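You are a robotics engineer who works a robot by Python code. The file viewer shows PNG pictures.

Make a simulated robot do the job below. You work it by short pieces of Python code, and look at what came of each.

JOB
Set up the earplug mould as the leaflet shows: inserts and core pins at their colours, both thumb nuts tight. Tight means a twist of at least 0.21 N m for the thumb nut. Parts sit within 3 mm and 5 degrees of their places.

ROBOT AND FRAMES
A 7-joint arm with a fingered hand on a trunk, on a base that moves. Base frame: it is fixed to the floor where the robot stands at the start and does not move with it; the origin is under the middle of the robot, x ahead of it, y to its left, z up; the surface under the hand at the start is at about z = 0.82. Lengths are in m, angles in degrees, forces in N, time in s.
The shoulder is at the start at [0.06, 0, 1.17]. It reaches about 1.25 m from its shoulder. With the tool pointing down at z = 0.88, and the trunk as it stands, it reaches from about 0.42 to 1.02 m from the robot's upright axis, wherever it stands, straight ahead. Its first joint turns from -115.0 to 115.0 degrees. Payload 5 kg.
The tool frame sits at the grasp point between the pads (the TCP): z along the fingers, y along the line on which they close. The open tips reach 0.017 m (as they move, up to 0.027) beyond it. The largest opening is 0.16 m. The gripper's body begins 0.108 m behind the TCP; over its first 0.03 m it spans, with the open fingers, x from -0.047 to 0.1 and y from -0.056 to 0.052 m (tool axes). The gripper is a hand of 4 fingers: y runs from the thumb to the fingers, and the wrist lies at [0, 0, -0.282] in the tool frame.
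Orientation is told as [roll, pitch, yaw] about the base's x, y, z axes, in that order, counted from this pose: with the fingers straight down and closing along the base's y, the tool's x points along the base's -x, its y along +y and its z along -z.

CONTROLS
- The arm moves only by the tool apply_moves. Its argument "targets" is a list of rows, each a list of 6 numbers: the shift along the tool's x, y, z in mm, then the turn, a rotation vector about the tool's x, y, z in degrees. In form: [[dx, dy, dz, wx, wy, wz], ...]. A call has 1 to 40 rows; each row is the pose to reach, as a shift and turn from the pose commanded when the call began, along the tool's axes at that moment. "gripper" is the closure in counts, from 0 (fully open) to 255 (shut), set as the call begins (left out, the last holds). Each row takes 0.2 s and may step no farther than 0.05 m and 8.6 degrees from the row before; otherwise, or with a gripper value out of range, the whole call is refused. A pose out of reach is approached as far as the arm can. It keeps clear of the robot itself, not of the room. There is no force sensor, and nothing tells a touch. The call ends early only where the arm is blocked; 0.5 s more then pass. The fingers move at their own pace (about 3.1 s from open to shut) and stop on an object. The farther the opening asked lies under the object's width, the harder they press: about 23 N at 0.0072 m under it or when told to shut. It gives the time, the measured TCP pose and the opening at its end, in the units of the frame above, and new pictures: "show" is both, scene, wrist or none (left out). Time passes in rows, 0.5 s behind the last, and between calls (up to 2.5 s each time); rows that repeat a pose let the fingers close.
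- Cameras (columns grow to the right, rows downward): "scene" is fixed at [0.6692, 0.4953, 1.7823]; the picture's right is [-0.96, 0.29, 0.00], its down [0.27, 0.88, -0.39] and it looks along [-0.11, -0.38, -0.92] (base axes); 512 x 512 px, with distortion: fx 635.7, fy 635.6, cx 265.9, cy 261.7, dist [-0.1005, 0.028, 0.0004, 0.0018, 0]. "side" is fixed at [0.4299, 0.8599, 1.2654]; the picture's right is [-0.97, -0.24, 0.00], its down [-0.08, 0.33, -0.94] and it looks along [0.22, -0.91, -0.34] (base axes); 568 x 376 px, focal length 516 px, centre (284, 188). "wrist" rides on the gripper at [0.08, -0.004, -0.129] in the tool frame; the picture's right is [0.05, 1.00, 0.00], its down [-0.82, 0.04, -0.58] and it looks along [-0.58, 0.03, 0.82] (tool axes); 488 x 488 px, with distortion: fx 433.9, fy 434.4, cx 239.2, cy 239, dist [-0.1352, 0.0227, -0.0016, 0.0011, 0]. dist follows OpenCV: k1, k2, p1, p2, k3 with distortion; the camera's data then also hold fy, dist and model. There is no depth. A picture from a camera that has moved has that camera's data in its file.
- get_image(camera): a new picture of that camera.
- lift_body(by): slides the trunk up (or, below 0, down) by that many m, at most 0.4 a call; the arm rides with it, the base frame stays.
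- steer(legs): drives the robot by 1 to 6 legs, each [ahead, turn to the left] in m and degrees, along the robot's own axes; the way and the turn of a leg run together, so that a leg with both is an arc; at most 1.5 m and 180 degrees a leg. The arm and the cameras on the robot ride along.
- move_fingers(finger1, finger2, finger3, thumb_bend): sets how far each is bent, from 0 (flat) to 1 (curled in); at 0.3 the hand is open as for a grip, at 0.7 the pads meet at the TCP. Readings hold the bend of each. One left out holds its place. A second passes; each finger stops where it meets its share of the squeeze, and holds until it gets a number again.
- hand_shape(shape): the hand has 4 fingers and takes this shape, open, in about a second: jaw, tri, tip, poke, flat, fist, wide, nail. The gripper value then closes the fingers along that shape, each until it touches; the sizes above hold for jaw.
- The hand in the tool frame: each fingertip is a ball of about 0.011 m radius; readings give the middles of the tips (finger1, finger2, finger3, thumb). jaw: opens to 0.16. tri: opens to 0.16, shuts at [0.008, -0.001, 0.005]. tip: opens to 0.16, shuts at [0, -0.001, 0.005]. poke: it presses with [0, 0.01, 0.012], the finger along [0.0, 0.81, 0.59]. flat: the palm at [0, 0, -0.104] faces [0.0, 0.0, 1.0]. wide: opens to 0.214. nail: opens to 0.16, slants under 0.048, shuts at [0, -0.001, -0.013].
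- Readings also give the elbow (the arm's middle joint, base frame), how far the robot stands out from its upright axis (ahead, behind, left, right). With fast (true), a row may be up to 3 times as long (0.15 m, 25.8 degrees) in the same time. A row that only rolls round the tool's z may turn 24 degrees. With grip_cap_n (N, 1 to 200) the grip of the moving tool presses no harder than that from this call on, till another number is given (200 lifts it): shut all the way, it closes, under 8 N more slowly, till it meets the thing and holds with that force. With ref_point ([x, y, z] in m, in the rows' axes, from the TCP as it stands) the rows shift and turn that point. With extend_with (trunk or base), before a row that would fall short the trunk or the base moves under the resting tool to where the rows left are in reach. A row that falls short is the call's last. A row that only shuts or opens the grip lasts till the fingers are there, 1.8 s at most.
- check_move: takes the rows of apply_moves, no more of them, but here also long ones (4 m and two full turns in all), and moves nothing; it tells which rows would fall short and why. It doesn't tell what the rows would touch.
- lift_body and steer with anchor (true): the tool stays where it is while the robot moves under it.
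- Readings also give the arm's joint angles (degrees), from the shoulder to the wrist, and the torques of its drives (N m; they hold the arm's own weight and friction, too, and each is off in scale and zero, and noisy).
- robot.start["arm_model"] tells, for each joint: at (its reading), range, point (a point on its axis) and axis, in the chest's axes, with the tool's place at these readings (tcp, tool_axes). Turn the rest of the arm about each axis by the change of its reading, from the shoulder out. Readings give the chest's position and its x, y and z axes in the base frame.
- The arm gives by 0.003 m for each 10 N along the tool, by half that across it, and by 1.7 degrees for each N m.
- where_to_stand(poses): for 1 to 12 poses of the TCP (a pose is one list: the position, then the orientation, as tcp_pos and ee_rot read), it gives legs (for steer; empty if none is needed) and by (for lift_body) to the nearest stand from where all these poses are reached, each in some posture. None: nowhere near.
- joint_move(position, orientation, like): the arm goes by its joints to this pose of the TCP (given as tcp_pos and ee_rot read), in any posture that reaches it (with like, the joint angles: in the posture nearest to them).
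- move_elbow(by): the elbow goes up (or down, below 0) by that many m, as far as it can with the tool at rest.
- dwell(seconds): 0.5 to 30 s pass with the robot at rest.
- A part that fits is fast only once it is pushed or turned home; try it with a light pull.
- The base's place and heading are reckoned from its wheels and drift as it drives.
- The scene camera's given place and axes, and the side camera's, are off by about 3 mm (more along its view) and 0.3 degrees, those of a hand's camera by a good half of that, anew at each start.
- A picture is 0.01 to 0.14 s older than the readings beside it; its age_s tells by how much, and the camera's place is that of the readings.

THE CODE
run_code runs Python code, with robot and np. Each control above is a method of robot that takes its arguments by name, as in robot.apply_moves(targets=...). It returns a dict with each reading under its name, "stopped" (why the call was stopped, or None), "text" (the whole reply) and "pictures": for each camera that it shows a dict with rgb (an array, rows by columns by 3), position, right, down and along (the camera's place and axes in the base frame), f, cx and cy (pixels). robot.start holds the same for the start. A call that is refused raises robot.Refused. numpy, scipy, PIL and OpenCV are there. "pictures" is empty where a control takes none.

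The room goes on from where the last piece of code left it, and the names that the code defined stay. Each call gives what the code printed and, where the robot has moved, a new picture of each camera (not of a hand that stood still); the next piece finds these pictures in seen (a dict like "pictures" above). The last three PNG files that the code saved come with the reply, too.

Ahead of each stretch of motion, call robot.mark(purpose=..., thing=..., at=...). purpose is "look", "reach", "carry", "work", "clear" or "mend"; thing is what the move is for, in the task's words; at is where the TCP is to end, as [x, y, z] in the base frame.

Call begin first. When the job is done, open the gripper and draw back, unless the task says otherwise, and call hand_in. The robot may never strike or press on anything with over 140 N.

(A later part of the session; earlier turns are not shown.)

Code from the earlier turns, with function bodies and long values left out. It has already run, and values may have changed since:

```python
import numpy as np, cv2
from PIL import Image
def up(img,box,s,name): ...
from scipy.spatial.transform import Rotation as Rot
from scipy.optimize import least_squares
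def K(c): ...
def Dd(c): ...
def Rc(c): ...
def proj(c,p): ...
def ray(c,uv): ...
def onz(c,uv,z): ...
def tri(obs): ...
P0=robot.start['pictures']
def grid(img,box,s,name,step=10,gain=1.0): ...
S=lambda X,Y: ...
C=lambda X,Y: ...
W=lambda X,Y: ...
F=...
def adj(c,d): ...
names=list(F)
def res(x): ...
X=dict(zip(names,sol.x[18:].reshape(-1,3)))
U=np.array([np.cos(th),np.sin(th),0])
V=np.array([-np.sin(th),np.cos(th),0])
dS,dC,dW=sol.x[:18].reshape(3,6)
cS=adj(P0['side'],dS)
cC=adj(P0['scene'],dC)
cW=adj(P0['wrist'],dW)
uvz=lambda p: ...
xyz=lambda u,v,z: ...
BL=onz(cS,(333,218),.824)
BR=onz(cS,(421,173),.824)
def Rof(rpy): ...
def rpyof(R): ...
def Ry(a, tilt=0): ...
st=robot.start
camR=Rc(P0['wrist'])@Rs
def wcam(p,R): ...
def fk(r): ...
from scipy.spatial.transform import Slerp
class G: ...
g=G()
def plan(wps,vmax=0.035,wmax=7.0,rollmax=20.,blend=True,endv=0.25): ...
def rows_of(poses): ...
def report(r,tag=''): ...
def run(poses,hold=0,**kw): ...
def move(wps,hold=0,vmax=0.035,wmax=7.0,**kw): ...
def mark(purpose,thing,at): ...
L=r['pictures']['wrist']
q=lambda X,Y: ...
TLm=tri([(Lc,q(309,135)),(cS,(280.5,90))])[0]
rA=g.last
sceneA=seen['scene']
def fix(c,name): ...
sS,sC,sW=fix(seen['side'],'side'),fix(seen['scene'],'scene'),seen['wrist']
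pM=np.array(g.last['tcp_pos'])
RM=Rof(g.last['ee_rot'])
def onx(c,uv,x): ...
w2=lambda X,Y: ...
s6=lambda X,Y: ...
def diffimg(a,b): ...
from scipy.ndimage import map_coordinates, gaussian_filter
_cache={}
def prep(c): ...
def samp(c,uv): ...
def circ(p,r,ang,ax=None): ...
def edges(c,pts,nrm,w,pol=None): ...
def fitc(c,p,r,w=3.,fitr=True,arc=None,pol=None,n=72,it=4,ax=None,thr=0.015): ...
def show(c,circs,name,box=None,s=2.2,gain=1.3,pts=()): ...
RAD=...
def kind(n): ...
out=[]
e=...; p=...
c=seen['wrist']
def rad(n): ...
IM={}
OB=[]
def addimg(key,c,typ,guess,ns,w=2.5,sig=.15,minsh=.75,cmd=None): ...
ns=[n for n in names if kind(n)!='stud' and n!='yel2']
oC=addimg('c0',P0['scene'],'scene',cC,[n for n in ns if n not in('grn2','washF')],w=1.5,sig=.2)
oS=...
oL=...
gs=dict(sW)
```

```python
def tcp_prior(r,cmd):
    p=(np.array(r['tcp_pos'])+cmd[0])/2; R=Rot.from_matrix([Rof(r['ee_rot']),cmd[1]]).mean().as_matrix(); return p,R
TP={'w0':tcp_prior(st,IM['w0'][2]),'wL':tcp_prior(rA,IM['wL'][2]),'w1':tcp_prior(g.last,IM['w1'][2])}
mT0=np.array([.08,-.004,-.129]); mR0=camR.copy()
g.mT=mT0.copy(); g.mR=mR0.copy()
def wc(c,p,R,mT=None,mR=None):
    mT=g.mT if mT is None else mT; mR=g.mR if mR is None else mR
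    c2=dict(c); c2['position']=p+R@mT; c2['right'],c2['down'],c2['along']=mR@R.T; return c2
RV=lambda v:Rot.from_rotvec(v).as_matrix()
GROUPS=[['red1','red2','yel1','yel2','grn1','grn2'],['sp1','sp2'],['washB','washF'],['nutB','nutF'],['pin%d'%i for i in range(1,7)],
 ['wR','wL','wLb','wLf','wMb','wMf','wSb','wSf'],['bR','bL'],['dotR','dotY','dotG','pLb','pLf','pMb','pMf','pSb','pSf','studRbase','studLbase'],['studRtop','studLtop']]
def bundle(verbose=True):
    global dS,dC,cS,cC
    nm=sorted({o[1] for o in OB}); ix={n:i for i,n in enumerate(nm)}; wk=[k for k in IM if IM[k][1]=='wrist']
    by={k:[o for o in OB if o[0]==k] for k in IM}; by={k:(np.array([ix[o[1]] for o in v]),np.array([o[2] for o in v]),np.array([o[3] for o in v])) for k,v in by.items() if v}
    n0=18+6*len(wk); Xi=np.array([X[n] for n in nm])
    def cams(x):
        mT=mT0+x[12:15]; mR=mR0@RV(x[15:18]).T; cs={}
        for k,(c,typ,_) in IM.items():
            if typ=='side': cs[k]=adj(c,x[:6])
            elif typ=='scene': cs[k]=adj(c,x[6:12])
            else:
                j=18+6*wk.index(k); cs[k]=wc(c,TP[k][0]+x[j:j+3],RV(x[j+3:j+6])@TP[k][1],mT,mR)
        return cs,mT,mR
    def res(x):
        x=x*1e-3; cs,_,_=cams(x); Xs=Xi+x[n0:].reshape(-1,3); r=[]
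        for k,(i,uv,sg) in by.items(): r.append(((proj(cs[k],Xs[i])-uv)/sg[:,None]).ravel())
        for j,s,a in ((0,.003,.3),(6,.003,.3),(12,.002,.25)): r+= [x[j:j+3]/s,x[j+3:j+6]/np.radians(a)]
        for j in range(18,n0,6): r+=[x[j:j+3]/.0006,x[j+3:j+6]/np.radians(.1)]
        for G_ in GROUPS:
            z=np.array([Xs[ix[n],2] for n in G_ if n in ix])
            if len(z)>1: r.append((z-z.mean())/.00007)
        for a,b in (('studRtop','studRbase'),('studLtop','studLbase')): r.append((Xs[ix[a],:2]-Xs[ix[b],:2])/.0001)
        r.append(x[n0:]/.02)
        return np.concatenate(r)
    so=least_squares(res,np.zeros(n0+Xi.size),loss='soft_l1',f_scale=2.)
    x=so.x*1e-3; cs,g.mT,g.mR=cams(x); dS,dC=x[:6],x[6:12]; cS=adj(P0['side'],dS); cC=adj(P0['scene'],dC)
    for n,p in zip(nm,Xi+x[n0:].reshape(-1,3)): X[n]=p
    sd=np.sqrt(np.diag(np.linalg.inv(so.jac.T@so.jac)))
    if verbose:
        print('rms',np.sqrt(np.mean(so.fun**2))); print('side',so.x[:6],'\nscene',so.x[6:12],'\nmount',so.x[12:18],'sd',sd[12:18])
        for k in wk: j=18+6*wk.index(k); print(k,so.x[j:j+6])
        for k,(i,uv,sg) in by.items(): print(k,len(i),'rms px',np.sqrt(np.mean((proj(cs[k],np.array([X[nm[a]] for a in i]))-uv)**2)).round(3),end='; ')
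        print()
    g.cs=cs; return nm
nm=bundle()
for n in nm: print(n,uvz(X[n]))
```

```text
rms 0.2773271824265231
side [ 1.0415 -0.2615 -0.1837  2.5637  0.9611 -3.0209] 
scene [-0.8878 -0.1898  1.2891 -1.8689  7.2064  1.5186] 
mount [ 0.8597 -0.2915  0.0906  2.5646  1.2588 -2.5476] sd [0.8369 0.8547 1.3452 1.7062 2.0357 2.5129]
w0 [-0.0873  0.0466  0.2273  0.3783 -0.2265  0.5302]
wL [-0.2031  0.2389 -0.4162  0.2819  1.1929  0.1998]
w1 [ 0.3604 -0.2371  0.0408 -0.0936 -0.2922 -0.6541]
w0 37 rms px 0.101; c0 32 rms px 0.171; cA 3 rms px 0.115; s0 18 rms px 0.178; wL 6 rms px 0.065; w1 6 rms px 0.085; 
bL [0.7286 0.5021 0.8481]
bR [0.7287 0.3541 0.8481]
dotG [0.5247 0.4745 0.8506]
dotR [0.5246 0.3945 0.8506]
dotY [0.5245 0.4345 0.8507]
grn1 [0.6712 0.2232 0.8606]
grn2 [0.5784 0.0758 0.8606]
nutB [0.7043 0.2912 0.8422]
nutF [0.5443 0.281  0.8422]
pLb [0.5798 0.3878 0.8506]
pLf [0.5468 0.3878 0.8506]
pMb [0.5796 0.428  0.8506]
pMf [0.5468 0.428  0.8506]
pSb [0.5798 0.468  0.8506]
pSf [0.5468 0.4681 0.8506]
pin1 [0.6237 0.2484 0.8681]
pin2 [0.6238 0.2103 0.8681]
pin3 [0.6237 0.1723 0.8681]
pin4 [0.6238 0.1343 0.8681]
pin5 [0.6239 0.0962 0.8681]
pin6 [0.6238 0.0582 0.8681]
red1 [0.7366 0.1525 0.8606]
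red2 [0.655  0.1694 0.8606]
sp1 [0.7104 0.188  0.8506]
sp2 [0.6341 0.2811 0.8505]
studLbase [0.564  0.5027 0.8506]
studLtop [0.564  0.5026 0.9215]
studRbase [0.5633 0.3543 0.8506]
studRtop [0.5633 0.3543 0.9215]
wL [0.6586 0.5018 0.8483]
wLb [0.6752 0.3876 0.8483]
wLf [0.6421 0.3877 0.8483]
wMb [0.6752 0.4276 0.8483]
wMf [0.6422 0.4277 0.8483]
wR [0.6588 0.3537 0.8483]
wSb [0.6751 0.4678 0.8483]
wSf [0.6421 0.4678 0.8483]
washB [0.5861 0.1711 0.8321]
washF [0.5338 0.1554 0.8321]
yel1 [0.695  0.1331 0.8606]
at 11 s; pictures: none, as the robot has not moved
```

```python
for a in (0,20,45,73,90,-90,-140,-180):
    for nm_,p in (('here',g.p),('mould',xyz(.5633,.428,.88)),('far',xyz(.7366,.1525,.865))):
        c=robot.check_move(targets=rows_of([(p,Ry(a))])); print(a,nm_,c['text'][:200].replace('\n',' | '))
w=robot.get_image(camera='wrist')['pictures']['wrist']
cw=wc(w,*TP['w1'])
pM,RM=TP['w1']
def sph(c,p,r,n=60):
    d=p-c['position']; D=np.linalg.norm(d); d/=D
    return (p-d*r*r/D, r*np.sqrt(1-(r/D)**2),(255,255,0),d)
ft=np.array(g.last['fingertips'])
show(cw,[sph(cw,pM+RM@ft[1],.011),sph(cw,pM+RM@ft[3],.0135)],'a.png',None,2.2,2.2,pts=[pM])
```

```text
0 here every row is in reach | fingertips at the last pose, as now bent (base frame): [[0.551, 0.063, 0.91], [0.552, -0.036, 0.889], [0.608, 0.046, 0.91], [0.533, -0.101, 0.891]]
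0 mould every row is in reach | fingertips at the last pose, as now bent (base frame): [[0.669, 0.377, 0.895], [0.671, 0.277, 0.874], [0.727, 0.36, 0.895], [0.651, 0.212, 0.876]]
0 far every row is in reach | fingertips at the last pose, as now bent (base frame): [[0.756, 0.063, 0.88], [0.758, -0.036, 0.859], [0.814, 0.046, 0.88], [0.738, -0.101, 0.861]]
20 here every row is in reach | fingertips at the last pose, as now bent (base frame): [[0.507, 0.058, 0.91], [0.542, -0.035, 0.889], [0.567, 0.062, 0.91], [0.546, -0.103, 0.891]]
20 mould every row is in reach | fingertips at the last pose, as now bent (base frame): [[0.625, 0.372, 0.895], [0.661, 0.278, 0.874], [0.685, 0.375, 0.895], [0.664, 0.211, 0.876]]
20 far every row is in reach | fingertips at the last pose, as now bent (base frame): [[0.712, 0.058, 0.88], [0.748, -0.035, 0.859], [0.772, 0.061, 0.88], [0.752, -0.103, 0.861]]
45 here every row is in reach | fingertips at the last pose, as now bent (base frame): [[0.458, 0.031, 0.91], [0.53, -0.039, 0.889], [0.511, 0.059, 0.91], [0.562, -0.098, 0.891]]
45 mould every row is in reach | fingertips at the last pose, as now bent (base frame): [[0.577, 0.344, 0.895], [0.648, 0.275, 0.874], [0.629, 0.373, 0.895], [0.68, 0.215, 0.876]]
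45 far every row is in reach | fingertips at the last pose, as now bent (base frame): [[0.664, 0.031, 0.88], [0.735, -0.039, 0.859], [0.716, 0.059, 0.88], [0.767, -0.098, 0.861]]
73 here every row is in reach | fingertips at the last pose, as now bent (base frame): [[0.423, -0.021, 0.91], [0.519, -0.048, 0.889], [0.456, 0.029, 0.91], [0.575, -0.086, 0.891]]
73 mould every row is in reach | fingertips at the last pose, as now bent (base frame): [[0.542, 0.293, 0.895], [0.637, 0.265, 0.874], [0.575, 0.343, 0.895], [0.694, 0.227, 0.876]]
73 far every row is in reach | fingertips at the last pose, as now bent (base frame): [[0.629, -0.021, 0.88], [0.724, -0.048, 0.859], [0.662, 0.029, 0.88], [0.781, -0.086, 0.861]]
90 here every row is in reach | fingertips at the last pose, as now bent (base frame): [[0.416, -0.058, 0.91], [0.515, -0.056, 0.889], [0.433, 0.0, 0.91], [0.58, -0.076, 0.891]]
90 mould every row is in reach | fingertips at the last pose, as now bent (base frame): [[0.534, 0.256, 0.895], [0.634, 0.257, 0.874], [0.551, 0.313, 0.895], [0.699, 0.238, 0.876]]
90 far every row is in reach | fingertips at the last pose, as now bent (base frame): [[0.621, -0.058, 0.88], [0.721, -0.056, 0.859], [0.638, 0.0, 0.88], [0.786, -0.076, 0.861]]
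-90 here every row is in reach | fingertips at the last pose, as now bent (base frame): [[0.672, -0.072, 0.91], [0.573, -0.074, 0.889], [0.655, -0.13, 0.91], [0.507, -0.054, 0.891]]
-90 mould every row is in reach | fingertips at the last pose, as now bent (base frame): [[0.791, 0.241, 0.895], [0.691, 0.24, 0.874], [0.773, 0.184, 0.895], [0.626, 0.259, 0.876]]
-90 far every row is in reach | fingertips at the last pose, as now bent (base frame): [[0.878, -0.072, 0.88], [0.778, -0.074, 0.859], [0.861, -0.13, 0.88], [0.713, -0.054, 0.861]]
-140 here every row is in reach | fingertips at the last pose, as now bent (base frame): [[0.621, -0.168, 0.91], [0.556, -0.092, 0.889], [0.566, -0.192, 0.91], [0.529, -0.03, 0.891]]
-140 mould every row is in reach | fingertips at the last pose, as now bent (base frame): [[0.739, 0.146, 0.895], [0.674, 0.221, 0.874], [0.684, 0.122, 0.895], [0.647, 0.283, 0.876]]
-140 far every row is in reach | fingertips at the last pose, as now bent (base frame): [[0.826, -0.168, 0.88], [0.761, -0.093, 0.859], [0.771, -0.192, 0.88], [0.734, -0.03, 0.861]]
-180 here every row is in reach | fingertips at the last pose, as now bent (base frame): [[0.537, -0.193, 0.91], [0.535, -0.094, 0.889], [0.479, -0.176, 0.91], [0.555, -0.029, 0.891]]
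-180 mould every row is in reach | fingertips at the last pose, as now bent (base frame): [[0.655, 0.12, 0.895], [0.654, 0.22, 0.874], [0.598, 0.137, 0.895], [0.673, 0.285, 0.876]]
-180 far every row is in reach | fingertips at the last pose, as now bent (base frame): [[0.742, -0.193, 0.88], [0.741, -0.094, 0.859], [0.685, -0.176, 0.88], [0.76, -0.029, 0.861]]
at 11 s; pictures: scene, wrist, side, a.png
```

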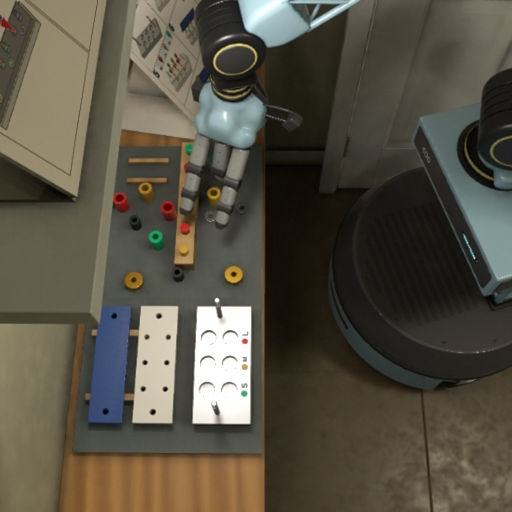

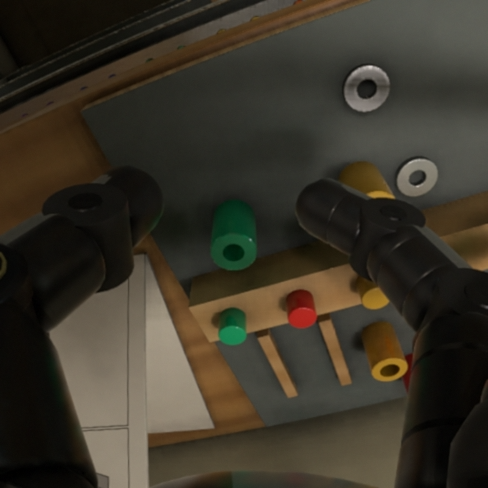

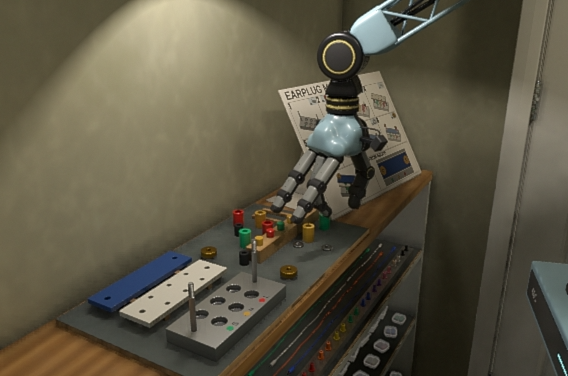

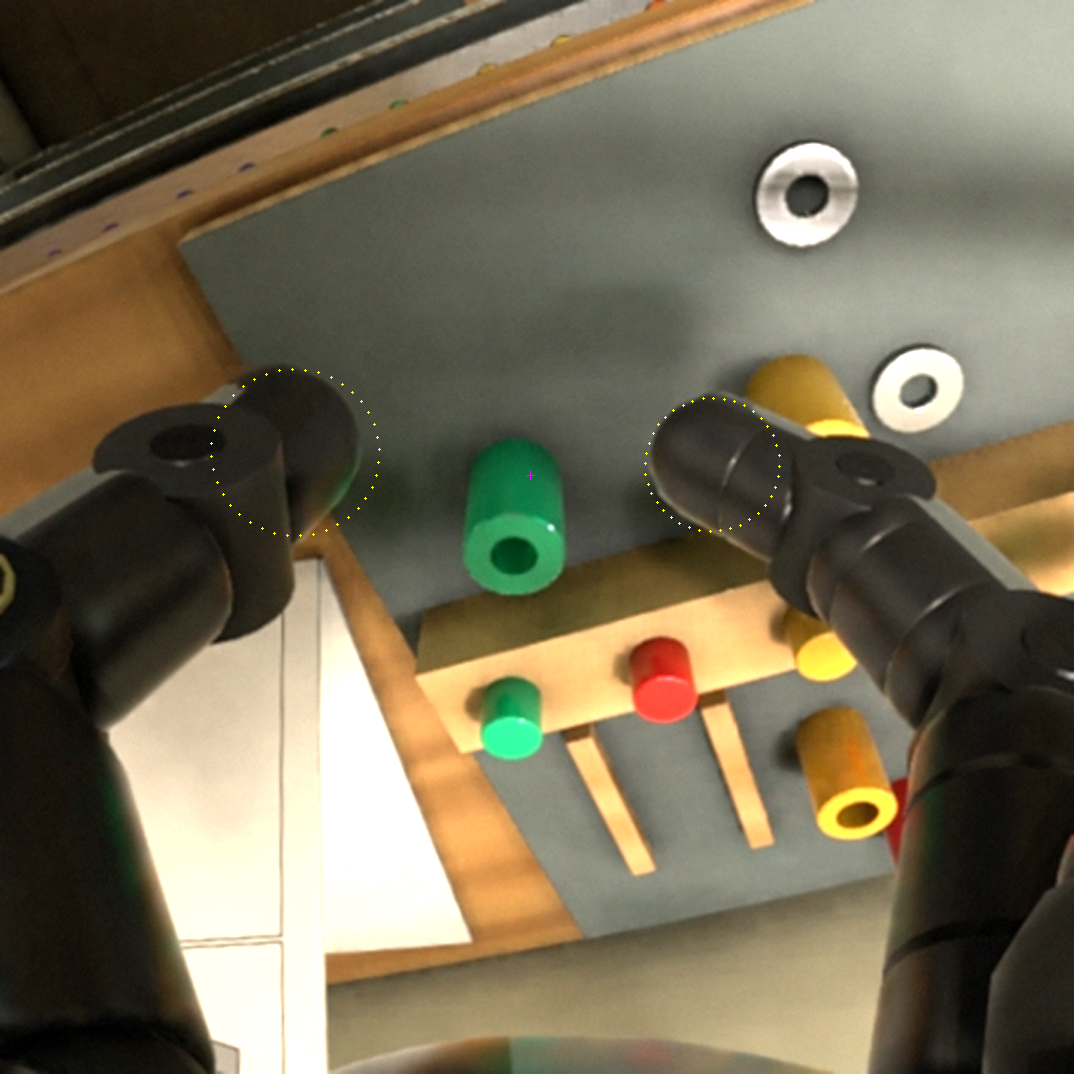

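```python
MU,MV=.5633,.4280
ZM=.8305; ZB=.8506
def hand_spheres(w,shape='tip'):
    S_=[]
    def cap(a,b,r1,r2=None,n=5):
        r2=r1 if r2 is None else r2
        for t in np.linspace(0,1,n): S_.append(np.r_[np.array(a)*(1-t)+np.array(b)*t,r1*(1-t)+r2*t])
    d=w-.044; dz=0 if shape=='tip' else -.018
    tip=np.array([0,w/2+.011-.001,.0056+dz]); dip=tip+[0,.019,-.019]; pip=np.array([0,.063+.33*d,-.051]); mcp=[0,.046,-.108]
    cap(tip,dip,.011,.012); cap(dip,pip,.0125); cap(pip,mcp,.014)
    for j,r in((dip,.0105),(pip,.012)): cap(j+[-.005,0,0],j+[.005,0,0],r,n=2)
    tip=np.array([0,-w/2-.0135-.002,.004+dz]); ip=tip+[0,-.006,-.025]; mc=np.array([0,-.06-.3*d,-.052])
    cap(tip,ip,.0135); cap(ip,mc,.015); cap(mc,[0,-.03,-.11],.017); cap(ip+[-.007,0,0],ip+[.007,0,0],.0125,n=2)
    for x in(-.03,.03): cap([x,.046,-.108],[x,.0834,-.0633],.014); cap([x,.0834,-.0633],[x,.11,-.036],.0135); cap([x,.11,-.036],[x,.126,-.015],.0125)
    for x in(-.025,0,.025):
        for y in(-.03,0,.03): S_.append([x,y,-.13,.028])
    S_.append([.088,-.004,-.135,.022])
    return np.array(S_)
OBS={}
def cyl(n,u,v,r,zt): OBS[n]=('c',u,v,r,zt)
def boxo(n,u0,u1,v0,v1,zt): OBS[n]=('b',(u0+u1)/2,(v0+v1)/2,(u1-u0)/2,(v1-v0)/2,zt)
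X['yel2']=tri([(adj(seen['side'],dS),s6(351,811)),(adj(seen['scene'],dC),(213.5,192.5))])[0]; print(uvz(X['yel2']))
X['yel2']=fitc(adj(seen['scene'],dC),np.r_[X['yel2'][:2],.8606],.006,w=1.5)[0]; print(uvz(X['yel2']))
for n in X:
    k=kind(n); u,v,z=uvz(X[n])
    if k in('grn','yel','red'): cyl(n,u,v,.011,z)
    if k=='sp': cyl(n,u,v,.0087,z)
    if k=='pin': cyl(n,u,v,.0075,z)
    if k=='nut': cyl(n,u,v,.017,z)
    if k=='wash': cyl(n,u,v,.0105,z)
cyl('studR',MU,MV-.074,.004,.9215); cyl('studL',MU,MV+.074,.004,.9215)
boxo('base',.515,.599,MV-.09,MV+.09,ZB); boxo('white',.629,.688,.338,.518,.8483); boxo('blue',.704,.753,.338,.518,.8481); boxo('rack',.6088,.6388,.037,.268,.8545)
boxo('wall',.795,1.5,-1,1.5,3.)
LEAF=np.array([uvz(BL+(TLm-BL)*t+(BR-BL)*s) for t in np.linspace(0,1,40) for s in np.linspace(0,.5,20)])
RB=np.array([U,V,[0,0,1.]])
def clear(p,R,w,skip=(),shape='tip',extra=None):
    Hs=hand_spheres(w,shape)
    if extra is not None: Hs=np.vstack([Hs,extra])
    q=(p+Hs[:,:3]@R.T)@RB.T; r=Hs[:,3]; best=(9,'')
    for n,o in OBS.items():
        if n in skip: continue
        if o[0]=='c': dh=np.hypot(q[:,0]-o[1],q[:,1]-o[2])-o[3]
        else:
            a=np.abs(q[:,0]-o[1])-o[3]; b=np.abs(q[:,1]-o[2])-o[4]; dh=np.hypot(np.maximum(a,0),np.maximum(b,0))+np.minimum(np.maximum(a,b),0)
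        dz=q[:,2]-o[-1]; d=(np.hypot(np.maximum(dh,0),np.maximum(dz,0))+np.minimum(np.maximum(dh,dz),0)-r).min()
        if d<best[0]: best=(d,n)
    d=(np.linalg.norm(q[:,None]-LEAF[None],axis=2).min(1)-r).min()
    if d<best[0]: best=(d,'leaflet')
    return best
def scan(u,v,z,w,skip,angs=range(-180,101,10),shape='tip'):
    o=[]
    for a in angs:
        d=min(clear(xyz(u,v,z+dz),Ry(a),w,skip,shape) for dz in (0,.015,.03)); o.append('%d:%.0f%s'%(a,d[0]*1e3,'' if d[0]>.004 else '('+d[1]+')'))
    return ' '.join(o)
for n in('grn2','yel2','grn1','red2','yel1','red1'):
    u,v,z=uvz(X[n]); print(n,scan(u,v,.8606,.034,(n,)),'\n')
PK={'Lb':(.0165,-.04),'Lf':(-.0165,-.04),'Mb':(.0165,0),'Mf':(-.0165,0),'Sb':(.0165,.04),'Sf':(-.0165,.04)}
for k in('Sb','Sf','Lb','Lf','Mb','Mf'):
    print(k,scan(MU+PK[k][0],MV+PK[k][1],.8706,.027,('base',)),'\n'); cyl('in'+k,MU+PK[k][0],MV+PK[k][1],.011,.8706)
for k in PK: OBS.pop('in'+k)
```

```text
[0.5792 0.1434 0.8621]
[0.5795 0.1425 0.8606]
grn2 -180:-10(leaflet) -170:-10(leaflet) -160:-10(leaflet) -150:-11(leaflet) -140:-11(leaflet) -130:-11(leaflet) -120:-10(leaflet) -110:-11(pin6) -100:-8(pin6) -90:-8(rack) -80:-7(rack) -70:-10(pin5) -60:-9(pin5) -50:-4(pin5) -40:0(rack) -30:-3(pin2) -20:3(red2) -10:-1(pin2) 0:0(pin2) 10:6 20:6 30:1(rack) 40:-4(rack) 50:-8(rack) 60:-10(rack) 70:-11(rack) 80:-11(rack) 90:-11(rack) 100:-11(rack) 

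yel2 -180:-7(leaflet) -170:-1(leaflet) -160:4 -150:-8(leaflet) -140:-1(rack) -130:-4(rack) -120:-6(rack) -110:-10(pin4) -100:-11(pin4) -90:-10(pin4) -80:-8(rack) -70:-7(rack) -60:-7(pin3) -50:-6(pin3) -40:-4(pin3) -30:2(pin1) -20:8 -10:-2(pin1) 0:6 10:10 20:5 30:-0(rack) 40:-5(rack) 50:-9(rack) 60:-11(rack) 70:-11(rack) 80:-11(rack) 90:-11(rack) 100:-11(rack) 

grn1 -180:-0(pin5) -170:6 -160:8 -150:3(rack) -140:-2(rack) -130:-6(rack) -120:-13(wall) -110:-17(wall) -100:-18(wall) -90:-15(wall) -80:-18(wall) -70:-17(wall) -60:-13(wall) -50:-6(rack) -40:-2(rack) -30:0(red2) -20:-2(red2) -10:-2(red2) 0:1(red2) 10:6 20:7 30:3(sp1) 40:-0(pin1) 50:-4(pin1) 60:-7(pin1) 70:-6(pin1) 80:-6(rack) 90:-6(rack) 100:-10(pin2) 

red2 -180:-2(pin6) -170:-3(rack) -160:-8(rack) -150:-11(rack) -140:-11(rack) -130:-11(rack) -120:-11(rack) -110:-13(pin3) -100:-18(pin3) -90:-18(pin3) -80:-12(pin3) -70:-11(rack) -60:-11(rack) -50:-11(rack) -40:-11(rack) -30:-11(rack) -20:-8(rack) -10:-3(rack) 0:1(grn1) 10:1(rack) 20:-4(rack) 30:-8(rack) 40:-11(rack) 50:-11(rack) 60:-11(rack) 70:-11(pin3) 80:-16(pin3) 90:-16(pin3) 100:-11(rack) 

yel1 -180:-10(wall) -170:-8(wall) -160:-3(wall) -150:-1(wall) -140:-16(wall) -130:-28(wall) -120:-37(wall) -110:-41(wall) -100:-42(wall) -90:-38(wall) -80:-42(wall) -70:-41(wall) -60:-37(wall) -50:-28(wall) -40:-16(wall) -30:-1(wall) -20:7 -10:7 0:9 10:2(pin1) 20:-5(pin1) 30:0(red2) 40:-3(red2) 50:-4(red2) 60:-2(red2) 70:2(red2) 80:2(red1) 90:-3(red1) 100:-8(red1) 

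red1 -180:-52(wall) -170:-50(wall) -160:-45(wall) -150:-43(wall) -140:-58(wall) -130:-70(wall) -120:-78(wall) -110:-83(wall) -100:-83(wall) -90:-80(wall) -80:-83(wall) -70:-83(wall) -60:-78(wall) -50:-70(wall) -40:-58(wall) -30:-43(wall) -20:-25(wall) -10:-6(wall) 0:5 10:1(wall) 20:-3(wall) 30:-6(wall) 40:-8(wall) 50:-9(wall) 60:-8(wall) 70:-12(wall) 80:-15(wall) 90:-16(wall) 100:-15(wall) 

Sb -180:-7(studL) -170:-13(studL) -160:-14(studL) -150:-15(studL) -140:-14(studL) -130:-8(studL) -120:-2(studL) -110:4 -100:10 -90:16 -80:19 -70:20 -60:21 -50:24 -40:20 -30:16 -20:12 -10:6 0:-0(studL) 10:-6(studL) 20:-12(studL) 30:-13(studL) 40:-7(studL) 50:-1(studL) 60:5 70:11 80:14 90:14 100:14 

Sf -180:-7(studL) -170:-1(studL) -160:-10(studR) -150:-4(studR) -140:3(inSb) -130:-1(inSb) -120:-6(inSb) -110:-11(inSb) -100:-12(inSb) -90:-13(inSb) -80:-12(inSb) -70:-11(inSb) -60:-6(inSb) -50:-1(studL) -40:-7(studL) -30:-13(studL) -20:-12(studL) -10:-6(studL) 0:-0(studL) 10:6 20:11 30:7 40:2(inSb) 50:-3(inSb) 60:-8(inSb) 70:-13(inSb) 80:-18(inSb) 90:-18(inSb) 100:-18(inSb) 

Lb -180:-0(studR) -170:6 -160:12 -150:7 -140:14 -130:24 -120:21 -110:20 -100:19 -90:16 -80:10 -70:4 -60:-2(studR) -50:-8(studR) -40:-14(studR) -30:-15(studR) -20:-14(studR) -10:-13(studR) 0:-7(studR) 10:-1(studR) 20:-10(studL) 30:-4(studL) 40:13 50:19 60:17 70:15 80:14 90:14 100:14 

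Lf -180:-0(studR) -170:-6(studR) -160:-12(studR) -150:-13(studR) -140:-7(studR) -130:-1(studR) -120:-6(inLb) -110:-11(inLb) -100:-12(inLb) -90:-13(inLb) -80:-12(inLb) -70:-11(inLb) -60:-6(inLb) -50:-1(inLb) -40:3(inLb) -30:-4(studL) -20:-10(studL) -10:-1(studR) 0:-7(studR) 10:-13(studR) 20:-14(studR) 30:-15(studR) 40:-14(studR) 50:-8(studR) 60:-8(inLb) 70:-13(inLb) 80:-18(inLb) 90:-18(inLb) 100:-18(inLb) 

Mb -180:-13(inSb) -170:-12(inSb) -160:-9(inSb) -150:-4(inSb) -140:-3(inSf) -130:-2(inSf) -120:1(inSf) -110:6 -100:10 -90:16 -80:10 -70:6 -60:1(inLf) -50:-2(inLf) -40:-3(inLf) -30:-4(inLb) -20:-9(inLb) -10:-12(inLb) 0:-14(inLb) 10:-12(inLb) 20:-9(inLb) 30:-4(inLb) 40:-3(inSf) 50:-2(inSf) 60:2(inSf) 70:6 80:12 90:14 100:12 

Mf -180:-13(inSf) -170:-12(inSf) -160:-9(inSf) -150:-4(inSf) -140:-3(inLb) -130:-2(inLb) -120:-6(inMb) -110:-11(inMb) -100:-12(inMb) -90:-12(inMb) -80:-12(inMb) -70:-11(inMb) -60:-6(inMb) -50:-2(inSb) -40:-3(inSb) -30:-4(inLf) -20:-9(inLf) -10:-12(inLf) 0:-13(inLf) 10:-12(inLf) 20:-9(inLf) 30:-4(inLf) 40:-3(inLb) 50:-3(inMb) 60:-8(inMb) 70:-13(inMb) 80:-18(inMb) 90:-18(inMb) 100:-18(inMb)
at 11 s; pictures: none, as the robot has not moved
```

```python
import itertools
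saved=dict(OBS); angs=np.arange(-170,96,2.5)
def table(zrel,w):
    T={}
    for k in PK:
        for o in list(PK)+['studs']:
            if o==k: continue
            OBS.clear()
            if o=='studs': OBS['studR']=saved['studR']; OBS['studL']=saved['studL']
            else: cyl(o,MU+PK[o][0],MV+PK[o][1],.011,.8706)
            T[k,o]=np.array([min(clear(xyz(MU+PK[k][0],MV+PK[k][1],zrel+dz),Ry(a),w)[0] for dz in((0,.012,.025) if o=='studs' else (0,))) for a in angs])
    OBS.clear(); OBS.update(saved); return T
T=table(.8746,.027)
resu=[]
for od in itertools.permutations(PK):
    cl=[]
    for i,k in enumerate(od):
        d=T[k,'studs']
        for o in od[:i]: d=np.minimum(d,T[k,o])
        j=np.argmax(np.minimum(d,.008)-1e-5*np.abs(angs-5)); cl.append((k,angs[j],round(d[j]*1e3,1)))
    resu.append((min(c[2] for c in cl),sum(min(c[2],8) for c in cl)-.01*sum(abs(c[1]-5) for c in cl),cl))
resu.sort(key=lambda x:(-round(x[0]*2),-x[1]))
for x in resu[:25]: print(x[0],round(x[1],1),[(a,float(b),float(c)) for a,b,c in x[2]])
```

```text
0.3 36.9 [('Lf', -37.5, 9.0), ('Lb', -155.0, 9.0), ('Sb', -12.5, 8.0), ('Sf', 12.5, 8.0), ('Mf', 75.0, 8.4), ('Mb', 47.5, 0.3)]
0.3 36.9 [('Lf', -37.5, 9.0), ('Lb', -155.0, 9.0), ('Sf', 12.5, 8.0), ('Sb', -12.5, 8.0), ('Mf', 75.0, 8.4), ('Mb', 47.5, 0.3)]
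0.3 36.9 [('Lf', -37.5, 9.0), ('Sb', -12.5, 8.0), ('Lb', -155.0, 9.0), ('Sf', 12.5, 8.0), ('Mf', 75.0, 8.4), ('Mb', 47.5, 0.3)]
0.3 36.9 [('Lf', -37.5, 9.0), ('Sb', -12.5, 8.0), ('Sf', 12.5, 8.0), ('Lb', -155.0, 9.0), ('Mf', 75.0, 8.4), ('Mb', 47.5, 0.3)]
0.3 36.9 [('Lf', -37.5, 9.0), ('Sf', 12.5, 8.0), ('Lb', -155.0, 9.0), ('Sb', -12.5, 8.0), ('Mf', 75.0, 8.4), ('Mb', 47.5, 0.3)]
0.3 36.9 [('Lf', -37.5, 9.0), ('Sf', 12.5, 8.0), ('Sb', -12.5, 8.0), ('Lb', -155.0, 9.0), ('Mf', 75.0, 8.4), ('Mb', 47.5, 0.3)]
0.3 36.9 [('Sb', -12.5, 8.0), ('Lf', -37.5, 9.0), ('Lb', -155.0, 9.0), ('Sf', 12.5, 8.0), ('Mf', 75.0, 8.4), ('Mb', 47.5, 0.3)]
0.3 36.9 [('Sb', -12.5, 8.0), ('Lf', -37.5, 9.0), ('Sf', 12.5, 8.0), ('Lb', -155.0, 9.0), ('Mf', 75.0, 8.4), ('Mb', 47.5, 0.3)]
0.3 36.9 [('Sb', -12.5, 8.0), ('Sf', 12.5, 8.0), ('Lf', -37.5, 9.0), ('Lb', -155.0, 9.0), ('Mf', 75.0, 8.4), ('Mb', 47.5, 0.3)]
0.3 36.9 [('Sf', 12.5, 8.0), ('Lf', -37.5, 9.0), ('Lb', -155.0, 9.0), ('Sb', -12.5, 8.0), ('Mf', 75.0, 8.4), ('Mb', 47.5, 0.3)]
0.3 36.9 [('Sf', 12.5, 8.0), ('Lf', -37.5, 9.0), ('Sb', -12.5, 8.0), ('Lb', -155.0, 9.0), ('Mf', 75.0, 8.4), ('Mb', 47.5, 0.3)]
0.3 36.9 [('Sf', 12.5, 8.0), ('Sb', -12.5, 8.0), ('Lf', -37.5, 9.0), ('Lb', -155.0, 9.0), ('Mf', 75.0, 8.4), ('Mb', 47.5, 0.3)]
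0.3 36.8 [('Lf', -37.5, 9.0), ('Lb', -155.0, 9.0), ('Sb', -12.5, 8.0), ('Sf', 12.5, 8.0), ('Mb', 72.5, 9.2), ('Mf', -47.5, 0.3)]
0.3 36.8 [('Lf', -37.5, 9.0), ('Lb', -155.0, 9.0), ('Sf', 12.5, 8.0), ('Sb', -12.5, 8.0), ('Mb', 72.5, 9.2), ('Mf', -47.5, 0.3)]
0.3 36.8 [('Lf', -37.5, 9.0), ('Sb', -12.5, 8.0), ('Lb', -155.0, 9.0), ('Sf', 12.5, 8.0), ('Mb', 72.5, 9.2), ('Mf', -47.5, 0.3)]
0.3 36.8 [('Lf', -37.5, 9.0), ('Sb', -12.5, 8.0), ('Sf', 12.5, 8.0), ('Lb', -155.0, 9.0), ('Mb', 72.5, 9.2), ('Mf', -47.5, 0.3)]
0.3 36.8 [('Lf', -37.5, 9.0), ('Sf', 12.5, 8.0), ('Lb', -155.0, 9.0), ('Sb', -12.5, 8.0), ('Mb', 72.5, 9.2), ('Mf', -47.5, 0.3)]
0.3 36.8 [('Lf', -37.5, 9.0), ('Sf', 12.5, 8.0), ('Sb', -12.5, 8.0), ('Lb', -155.0, 9.0), ('Mb', 72.5, 9.2), ('Mf', -47.5, 0.3)]
0.3 36.8 [('Sb', -12.5, 8.0), ('Lf', -37.5, 9.0), ('Lb', -155.0, 9.0), ('Sf', 12.5, 8.0), ('Mb', 72.5, 9.2), ('Mf', -47.5, 0.3)]
0.3 36.8 [('Sb', -12.5, 8.0), ('Lf', -37.5, 9.0), ('Sf', 12.5, 8.0), ('Lb', -155.0, 9.0), ('Mb', 72.5, 9.2), ('Mf', -47.5, 0.3)]
0.3 36.8 [('Sb', -12.5, 8.0), ('Sf', 12.5, 8.0), ('Lf', -37.5, 9.0), ('Lb', -155.0, 9.0), ('Mb', 72.5, 9.2), ('Mf', -47.5, 0.3)]
0.3 36.8 [('Sf', 12.5, 8.0), ('Lf', -37.5, 9.0), ('Lb', -155.0, 9.0), ('Sb', -12.5, 8.0), ('Mb', 72.5, 9.2), ('Mf', -47.5, 0.3)]
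0.3 36.8 [('Sf', 12.5, 8.0), ('Lf', -37.5, 9.0), ('Sb', -12.5, 8.0), ('Lb', -155.0, 9.0), ('Mb', 72.5, 9.2), ('Mf', -47.5, 0.3)]
0.3 36.8 [('Sf', 12.5, 8.0), ('Sb', -12.5, 8.0), ('Lf', -37.5, 9.0), ('Lb', -155.0, 9.0), ('Mb', 72.5, 9.2), ('Mf', -47.5, 0.3)]
0.3 34.7 [('Lf', -37.5, 9.0), ('Lb', -155.0, 9.0), ('Sb', -12.5, 8.0), ('Mb', 55.0, 8.8), ('Sf', 10.0, 5.7), ('Mf', -47.5, 0.3)]
at 11 s; pictures: none, as the robot has not moved
```

```python
def wnow(r=None):
    r=g.last if r is None else r
    c=r['pictures']['wrist'] if 'wrist' in r.get('pictures',{}) else robot.get_image(camera='wrist')['pictures']['wrist']
    return wc(c,g.p,g.R)
YOFF=-.0015
def at_pinch(p,R,z,yoff=None): # TCP so that the pinch's middle lies over p
    q=np.array([p[0],p[1],z])-R@np.array([0,YOFF if yoff is None else yoff,0]); return q
def lookpart(n,w=6,name='a.png',ro=None):
    c=wnow(); p,rr,e,sh=fitc(c,X[n],rad(n),w=w); out=[(p,rr)]
    print(n,'seen - map mm',np.round(uvz(p-X[n])*1e3,2),'r',round(rr*1e3,2),'res',round(e,2),'share',round(sh,2))
    if ro:
        p2,r2,e,sh=fitc(c,p,ro,w=2.5); out.append((p2,r2)); print('   outer',np.round(uvz(p2-X[n])*1e3,2),round(r2*1e3,2),round(sh,2))
    show(c,out,name,None,1.8,1.6); return p,sh
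R=Ry(12)
mark('reach','green insert',at_pinch(X['grn2'],R,.8606))
r=move([(at_pinch(X['grn2'],R,.888),R)],gripper=205,show='wrist'); print(r['fingertips'])
pg,sh=lookpart('grn2',ro=.011)
```

```text
t 12.4 uvz [0.5776 0.0774 0.8873] err mm [-0.5  0.1 -0.7] rot err [ 0.22  0.18 -0.02] w 0.031 stopped None
[[0.0309, 0.1207, -0.0106], [-0.0001, 0.0263, 0.006], [-0.0299, 0.1211, -0.0108], [-0.0001, -0.0279, 0.0037]]
grn2 seen - map mm [0.62 0.46 0.  ] r 5.1 res 0.07 share 1.0
   outer [0.38 0.42 0.  ] 11.05 0.88
at 12 s; pictures: scene, wrist, side, a.png
```

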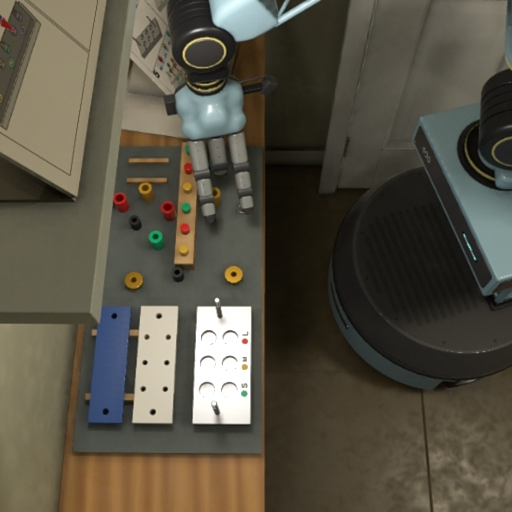

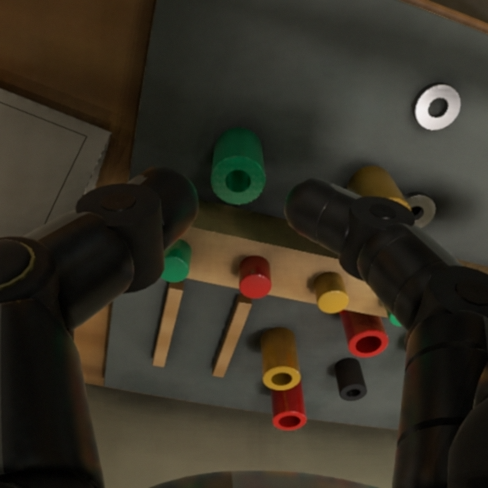

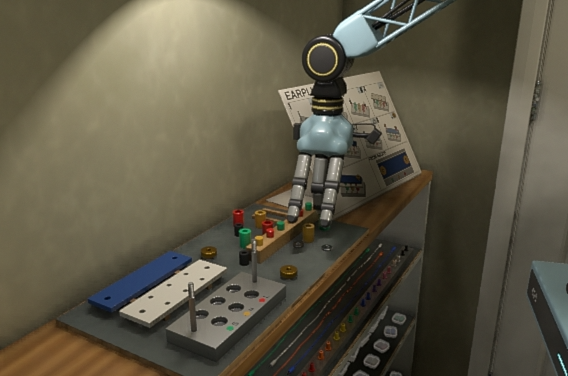

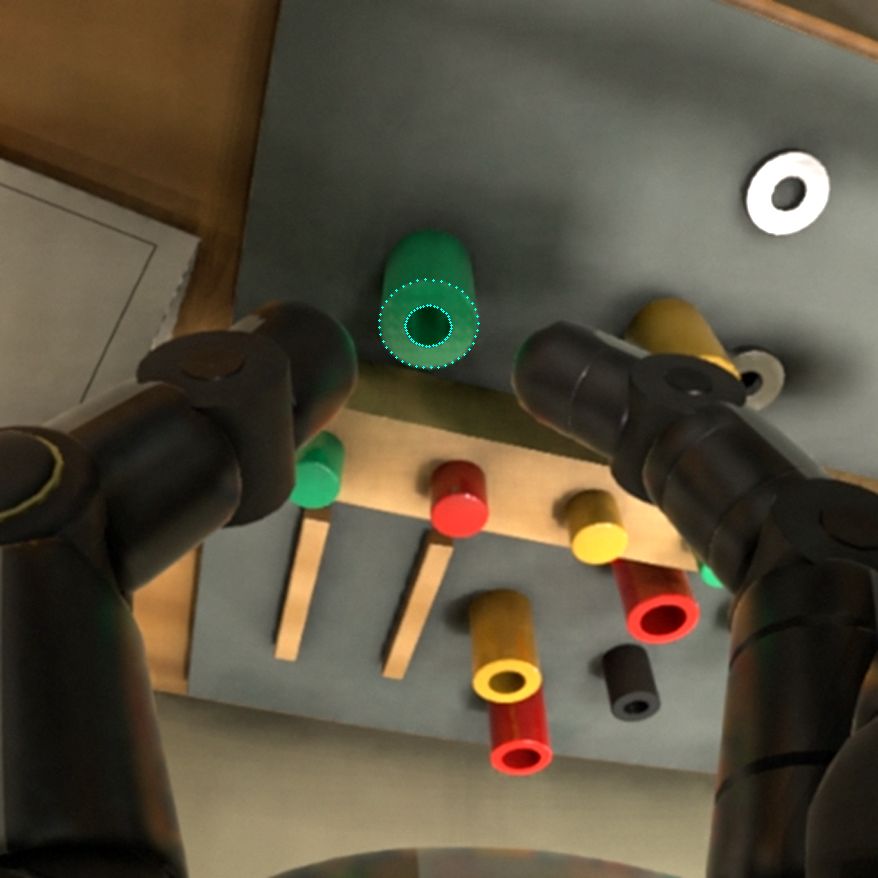

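```python
YOFF=-.0005
def here(): return (g.p.copy(),g.R.copy())
def grip(c,n=2,**kw): return run([here()]*n,gripper=c,**kw)
r=move([(at_pinch(pg,R,.8606),R)],vmax=.015)
r=grip(255,n=1,grip_cap_n=10,show='wrist'); print(r['fingertips'],r['bend'])
c=wnow(); p,rr,e,sh=fitc(c,X['grn2'],.005,w=6); p2,r2,e2,sh2=fitc(c,p,.011,w=3)
print('in tool',g.R.T@(p-g.p)*1e3,rr,sh,g.R.T@(p2-g.p)*1e3,r2,sh2)
show(c,[(p,rr),(p2,r2)],'a.png',(140,110,350,290),4.5,1.8)
```

```text
t 13.4 uvz [0.58   0.076  0.8597] err mm [ 1.1 -0.8 -0.9] rot err [ 0.11  0.09 -0.22] w 0.0308 stopped None
 t 14.5 uvz [0.58  0.076 0.86 ] err mm [ 1.1 -0.8 -0.6] rot err [ 0.11  0.09 -0.22] w 0.0176 stopped None
[[0.0298, 0.1215, -0.0121], [0.0002, 0.0202, 0.0059], [-0.0303, 0.1169, -0.0083], [0.0001, -0.0199, 0.0039]] [0.04, 0.65, 0.07, 0.66]
in tool [0.4106 2.0572 0.0007] 0.0050872465221564155 1.0 [0.3081 2.0896 0.0007] 0.01073418510051055 0.6805555555555556
at 14 s; pictures: scene, wrist, side, a.png
```

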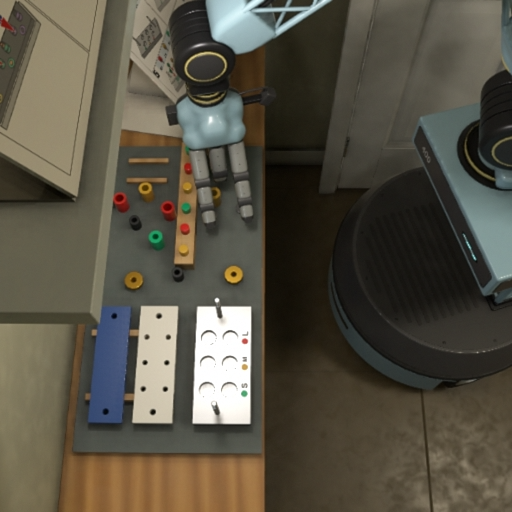

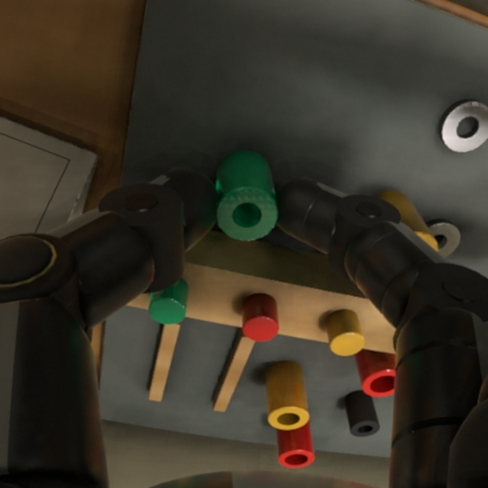

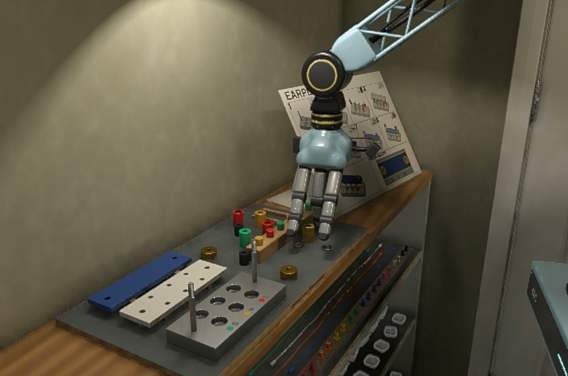

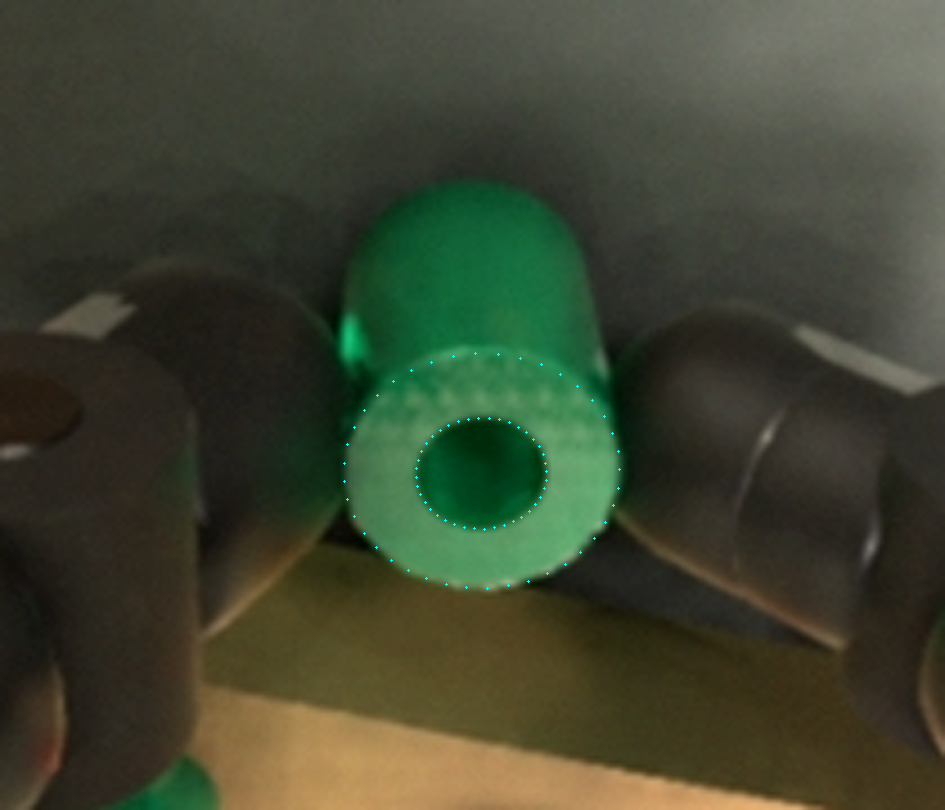

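```python
LM=set(n for n in X if kind(n)!='stud')-{'grn2'}
def occluded(p,R,w,pt,cpos,margin=.002):
    Hs=hand_spheres(w)[:-10]; q=p+Hs[:,:3]@R.T; d=pt-cpos; D=np.linalg.norm(d); d=d/D
    t=(q-cpos)@d; return bool(((np.linalg.norm(q-cpos-t[:,None]*d,axis=1)<Hs[:,3]+margin)&(t<D)&(t>0)).any())
def locate(r=None,ns=None,verbose=True,key=None,w0=4,name=None,minsh=.7):
    """true TCP pose from the landmarks in the wrist picture"""
    r=g.last if r is None else r; c0=wnow(r); p0,R0_=tcp_prior(r,(g.p,g.R)); p,R=p0,R0_
    for w in(w0,2):
        c=wc(c0,p,R); ob=[]; out=[]
        for n in sorted(LM if ns is None else ns):
            q=proj(c,X[n])
            if (X[n]-c['position'])@c['along']<.03 or not(12<q[0]<476 and 12<q[1]<476) or occluded(p,R,max(r['grip_width'],.02),X[n],c['position']): continue
            pp,rr,e,sh=fitc(c,X[n],rad(n),w=w,n=48,it=3)
            if sh>=minsh and abs(rr-rad(n))<.0006 and np.linalg.norm(pp-X[n])<.004: ob.append((n,proj(c,pp),.15*(2 if kind(n) in('pin','p','nut') else 1))); out.append((pp,rr))
        if not ob: print('no landmarks'); return p,R,c
        Xs=np.array([X[o[0]] for o in ob]); uv=np.array([o[1] for o in ob]); sg=np.array([o[2] for o in ob])+.1
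        f=lambda x:np.r_[((np.atleast_2d(proj(wc(c0,p0+x[:3]*1e-3,RV(x[3:]*1e-3)@R0_),Xs))-uv)/sg[:,None]).ravel(),x[:3]/.8,x[3:]/2.]
        so=least_squares(f,np.zeros(6),loss='soft_l1'); p=p0+so.x[:3]*1e-3; R=RV(so.x[3:]*1e-3)@R0_
    c=wc(c0,p,R)
    if verbose: print('located by',len(ob),[o[0] for o in ob],'rms px',np.sqrt(np.mean((np.atleast_2d(proj(c,Xs))-uv)**2)).round(2),'true-cmd mm',np.round(uvz(p-g.p)*1e3,2),'rot',np.round(Rot.from_matrix(R@g.R.T).as_rotvec(degrees=True),2))
    if key:
        IM[key]=(c0,'wrist',None); TP[key]=(p0,R0_); OB[:]=[o for o in OB if o[0]!=key]+[(key,)+o for o in ob]
    g.out=out
    return p,R,c
def fitcyl(c,top,rings,tilt0=(0,0),w=4,zs=1.0,name=None,ts=6.):
    """rings: (radius, depth under the top, 'all'|'near'|'far', half angle); gives top centre and up axis"""
    x=np.r_[0,0,0,tilt0].astype(float); dn=uvz(c['position']-top); an=np.degrees(np.arctan2(dn[1],dn[0]))
    def model(x):
        ax=np.array([0,0,1.])+np.radians(x[3])*U+np.radians(x[4])*V; ax/=np.linalg.norm(ax); return top+xyz(*(x[:3]*1e-3)),ax
    A=[np.radians(np.arange(0,360,5.) if k=='all' else an+(0 if k=='near' else 180)+np.arange(-ha,ha+1,4.)) for r,d,k,ha in rings]
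    def pts(x,da=0):
        t,ax=model(x); return proj(c,np.vstack([circ(t-ax*d,r,a+da,ax) for (r,d,k,ha),a in zip(rings,A)]))
    for k in range(5):
        q=pts(x); t=pts(x,.01)-q; nr=np.stack([t[:,1],-t[:,0]],1); nr/=np.linalg.norm(nr,axis=1)[:,None]
        o,s=edges(c,q,nr,max(1.25,w*.65**k)); e=q+o[:,None]*nr; wt=np.sqrt(np.minimum(s/np.median(s),1))*(s>.012)
        f=lambda x:np.r_[((pts(x)-e)*nr).sum(1)*wt,x[2]/zs*1.5,x[3:]/ts]
        so=least_squares(f,x,loss='cauchy',f_scale=max(.3,w*.3*.5**k)); x=so.x
    t,ax=model(x); rs=np.abs(so.fun[:-3]); i=0; sh=[]
    for a in A: sh.append(round(float(((rs[i:i+len(a)]<.5)&(wt[i:i+len(a)]>0)).mean()),2)); i+=len(a)
    g.cyl=[(t-ax*d,r,(0,255,255),ax) for r,d,k,ha in rings]
    return t,ax,x,sh
INS=lambda k:[(RAD[k]+.00005,0,'all',0),(.011,0,'far',60),(.011,.030,'near',75)]
pT,RT,c=locate(key='w3')
t,ax,x,sh=fitcyl(c,X['grn2']+pT-g.p+g.R@np.array([0,.002,0]),INS('grn'),zs=.3); print(uvz(t),x,sh,'in tool',RT.T@(t-pT)*1e3,'map',uvz(X['grn2']))
show(c,g.cyl,'a.png',(140,110,350,290),4.5,1.8)
```

```text
located by 9 ['pin4', 'pin5', 'pin6', 'red1', 'red2', 'sp1', 'washB', 'washF', 'yel1'] rms px 0.15 true-cmd mm [ 0.11 -0.69 -0.47] rot [ 0.1  -0.04 -0.11]
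[0.5781 0.078  0.8602] [0.0557 0.9257 0.042  0.1936 1.8743] [1.0, 0.81, 1.0] in tool [ 0.4625  2.0699 -0.038 ] map [0.5784 0.0758 0.8606]
at 14 s; pictures: a.png
```

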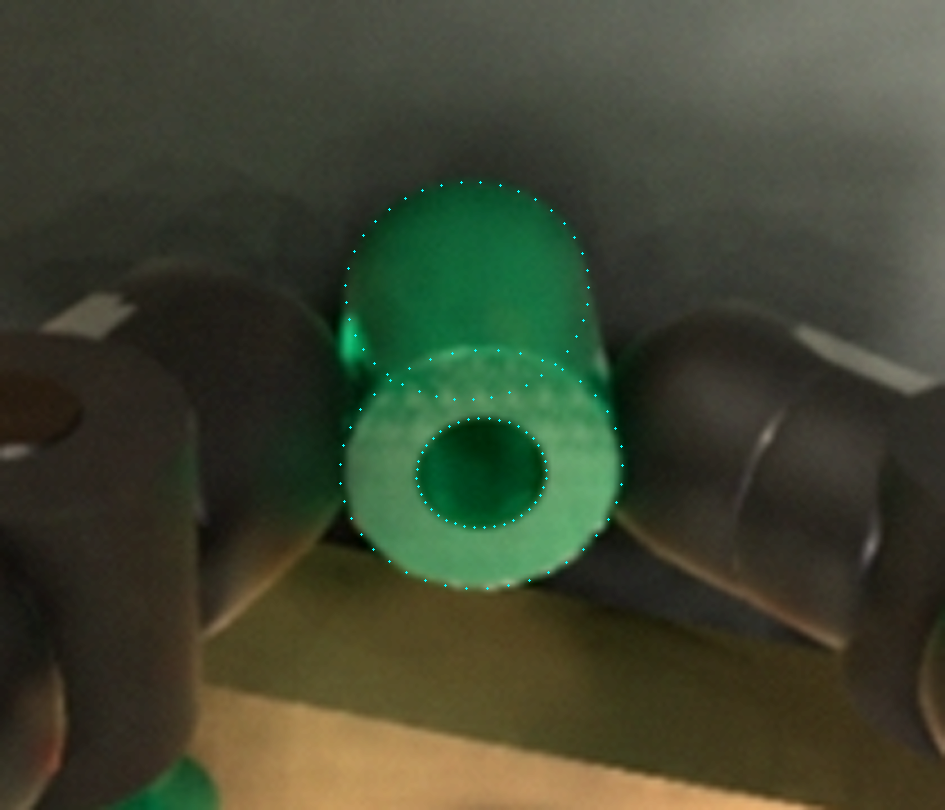

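```python
def pathclear(poses,w,skip=(),extra=None,shape='tip'):
    best=(9,'',0); prev=here()
    for i,(p,R) in enumerate(poses):
        for t in(.33,.66,1):
            Rm=Slerp([0,1],Rot.from_matrix([prev[1],R]))(t).as_matrix()
            d=clear(prev[0]*(1-t)+p*t,Rm,w,skip,shape,extra)
            if d[0]<best[0]: best=(d[0],d[1],i)
        prev=(p,R)
    return best
def go(wps,w=.03,skip=(),extra=None,need=.002,shape='tip',vmax=.035,wmax=7.,hold=0,**kw):
    poses=plan(wps,vmax,wmax); d=pathclear(poses,w,skip,extra,shape); print('clearance %.1f mm to %s at row %d of %d'%(d[0]*1e3,d[1],d[2],len(poses)))
    if d[0]<need: raise RuntimeError('path too close')
    return run(poses,hold,**kw)
EXI=np.array([[0,.002,.008,.011],[0,.002,.019,.011],[.007,.002,.026,.004],[-.007,.002,.026,.004],[0,.009,.026,.004],[0,-.005,.026,.004]])
def pocket(k,z=ZB): return xyz(MU+PK[k][0],MV+PK[k][1],z)
OBS.pop('grn2')
g.hold=(RT.T@(t-pT),RT.T@ax)
def place_pose(target_bottom,a,h,hold=None,fixlean=True):
    """TCP pose that stands the held part upright with its bottom centre at the target"""
    tt,axt=g.hold if hold is None else hold; R=Ry(a) if np.isscalar(a) else a; aw=R@axt
    if fixlean:
        cr=np.cross(aw,[0,0,1.]); R=RV(cr/max(np.linalg.norm(cr),1e-9)*np.arcsin(np.linalg.norm(cr)))@R
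    return target_bottom-R@(tt-axt*h),R
pH,RH=place_pose(pocket('Sb',ZB+.005),-25,.03)
mark('carry','green insert',pH-[0,0,.015])
u0,v0,_=uvz(g.p)
r=go([(g.p+[0,0,.04],g.R,.02),(xyz(.575,.25,.963),Ry(-5)),(xyz(.58,.41,.963),RH),(np.r_[pH[:2],.935],RH),(pH,RH,.02)],w=.022,skip=('base',),extra=EXI,show='wrist',hold=1)
pT,RT,c=locate(key='w4'); o=list(g.out)
t,ax,x,sh=fitcyl(c,pT+RT@g.hold[0],INS('grn'),zs=.5); print(x,sh,'in tool',RT.T@(t-pT)*1e3,'bottom-target',uvz(t-ax*.03-pocket('Sb'))*1e3)
show(c,g.cyl+o+[(pocket(k),.0116,(255,0,255)) for k in PK],'a.png',None,2.2,1.4)
```

```text
clearance 11.5 mm to rack at row 0 of 18
 t 18.7 uvz [0.5784 0.4656 0.885 ] err mm [-1.  -0.3 -0.5] rot err [-0.06 -0.08  0.09] w 0.0165 stopped None
located by 14 ['bL', 'bR', 'dotG', 'dotR', 'dotY', 'pLf', 'pMf', 'pSf', 'wLb', 'wLf', 'wMb', 'wMf', 'wSb', 'wSf'] rms px 0.53 true-cmd mm [-0.68 -0.03 -0.22] rot [-0.15 -0.06  0.06]
[-0.106   0.24    0.7582 -0.1909  0.626 ] [0.96, 0.71, 0.89] in tool [ 0.65    2.2668 -0.7928] bottom-target [-0.6923 -0.1203  5.5403]
at 19 s; pictures: scene, wrist, side, a.png
```

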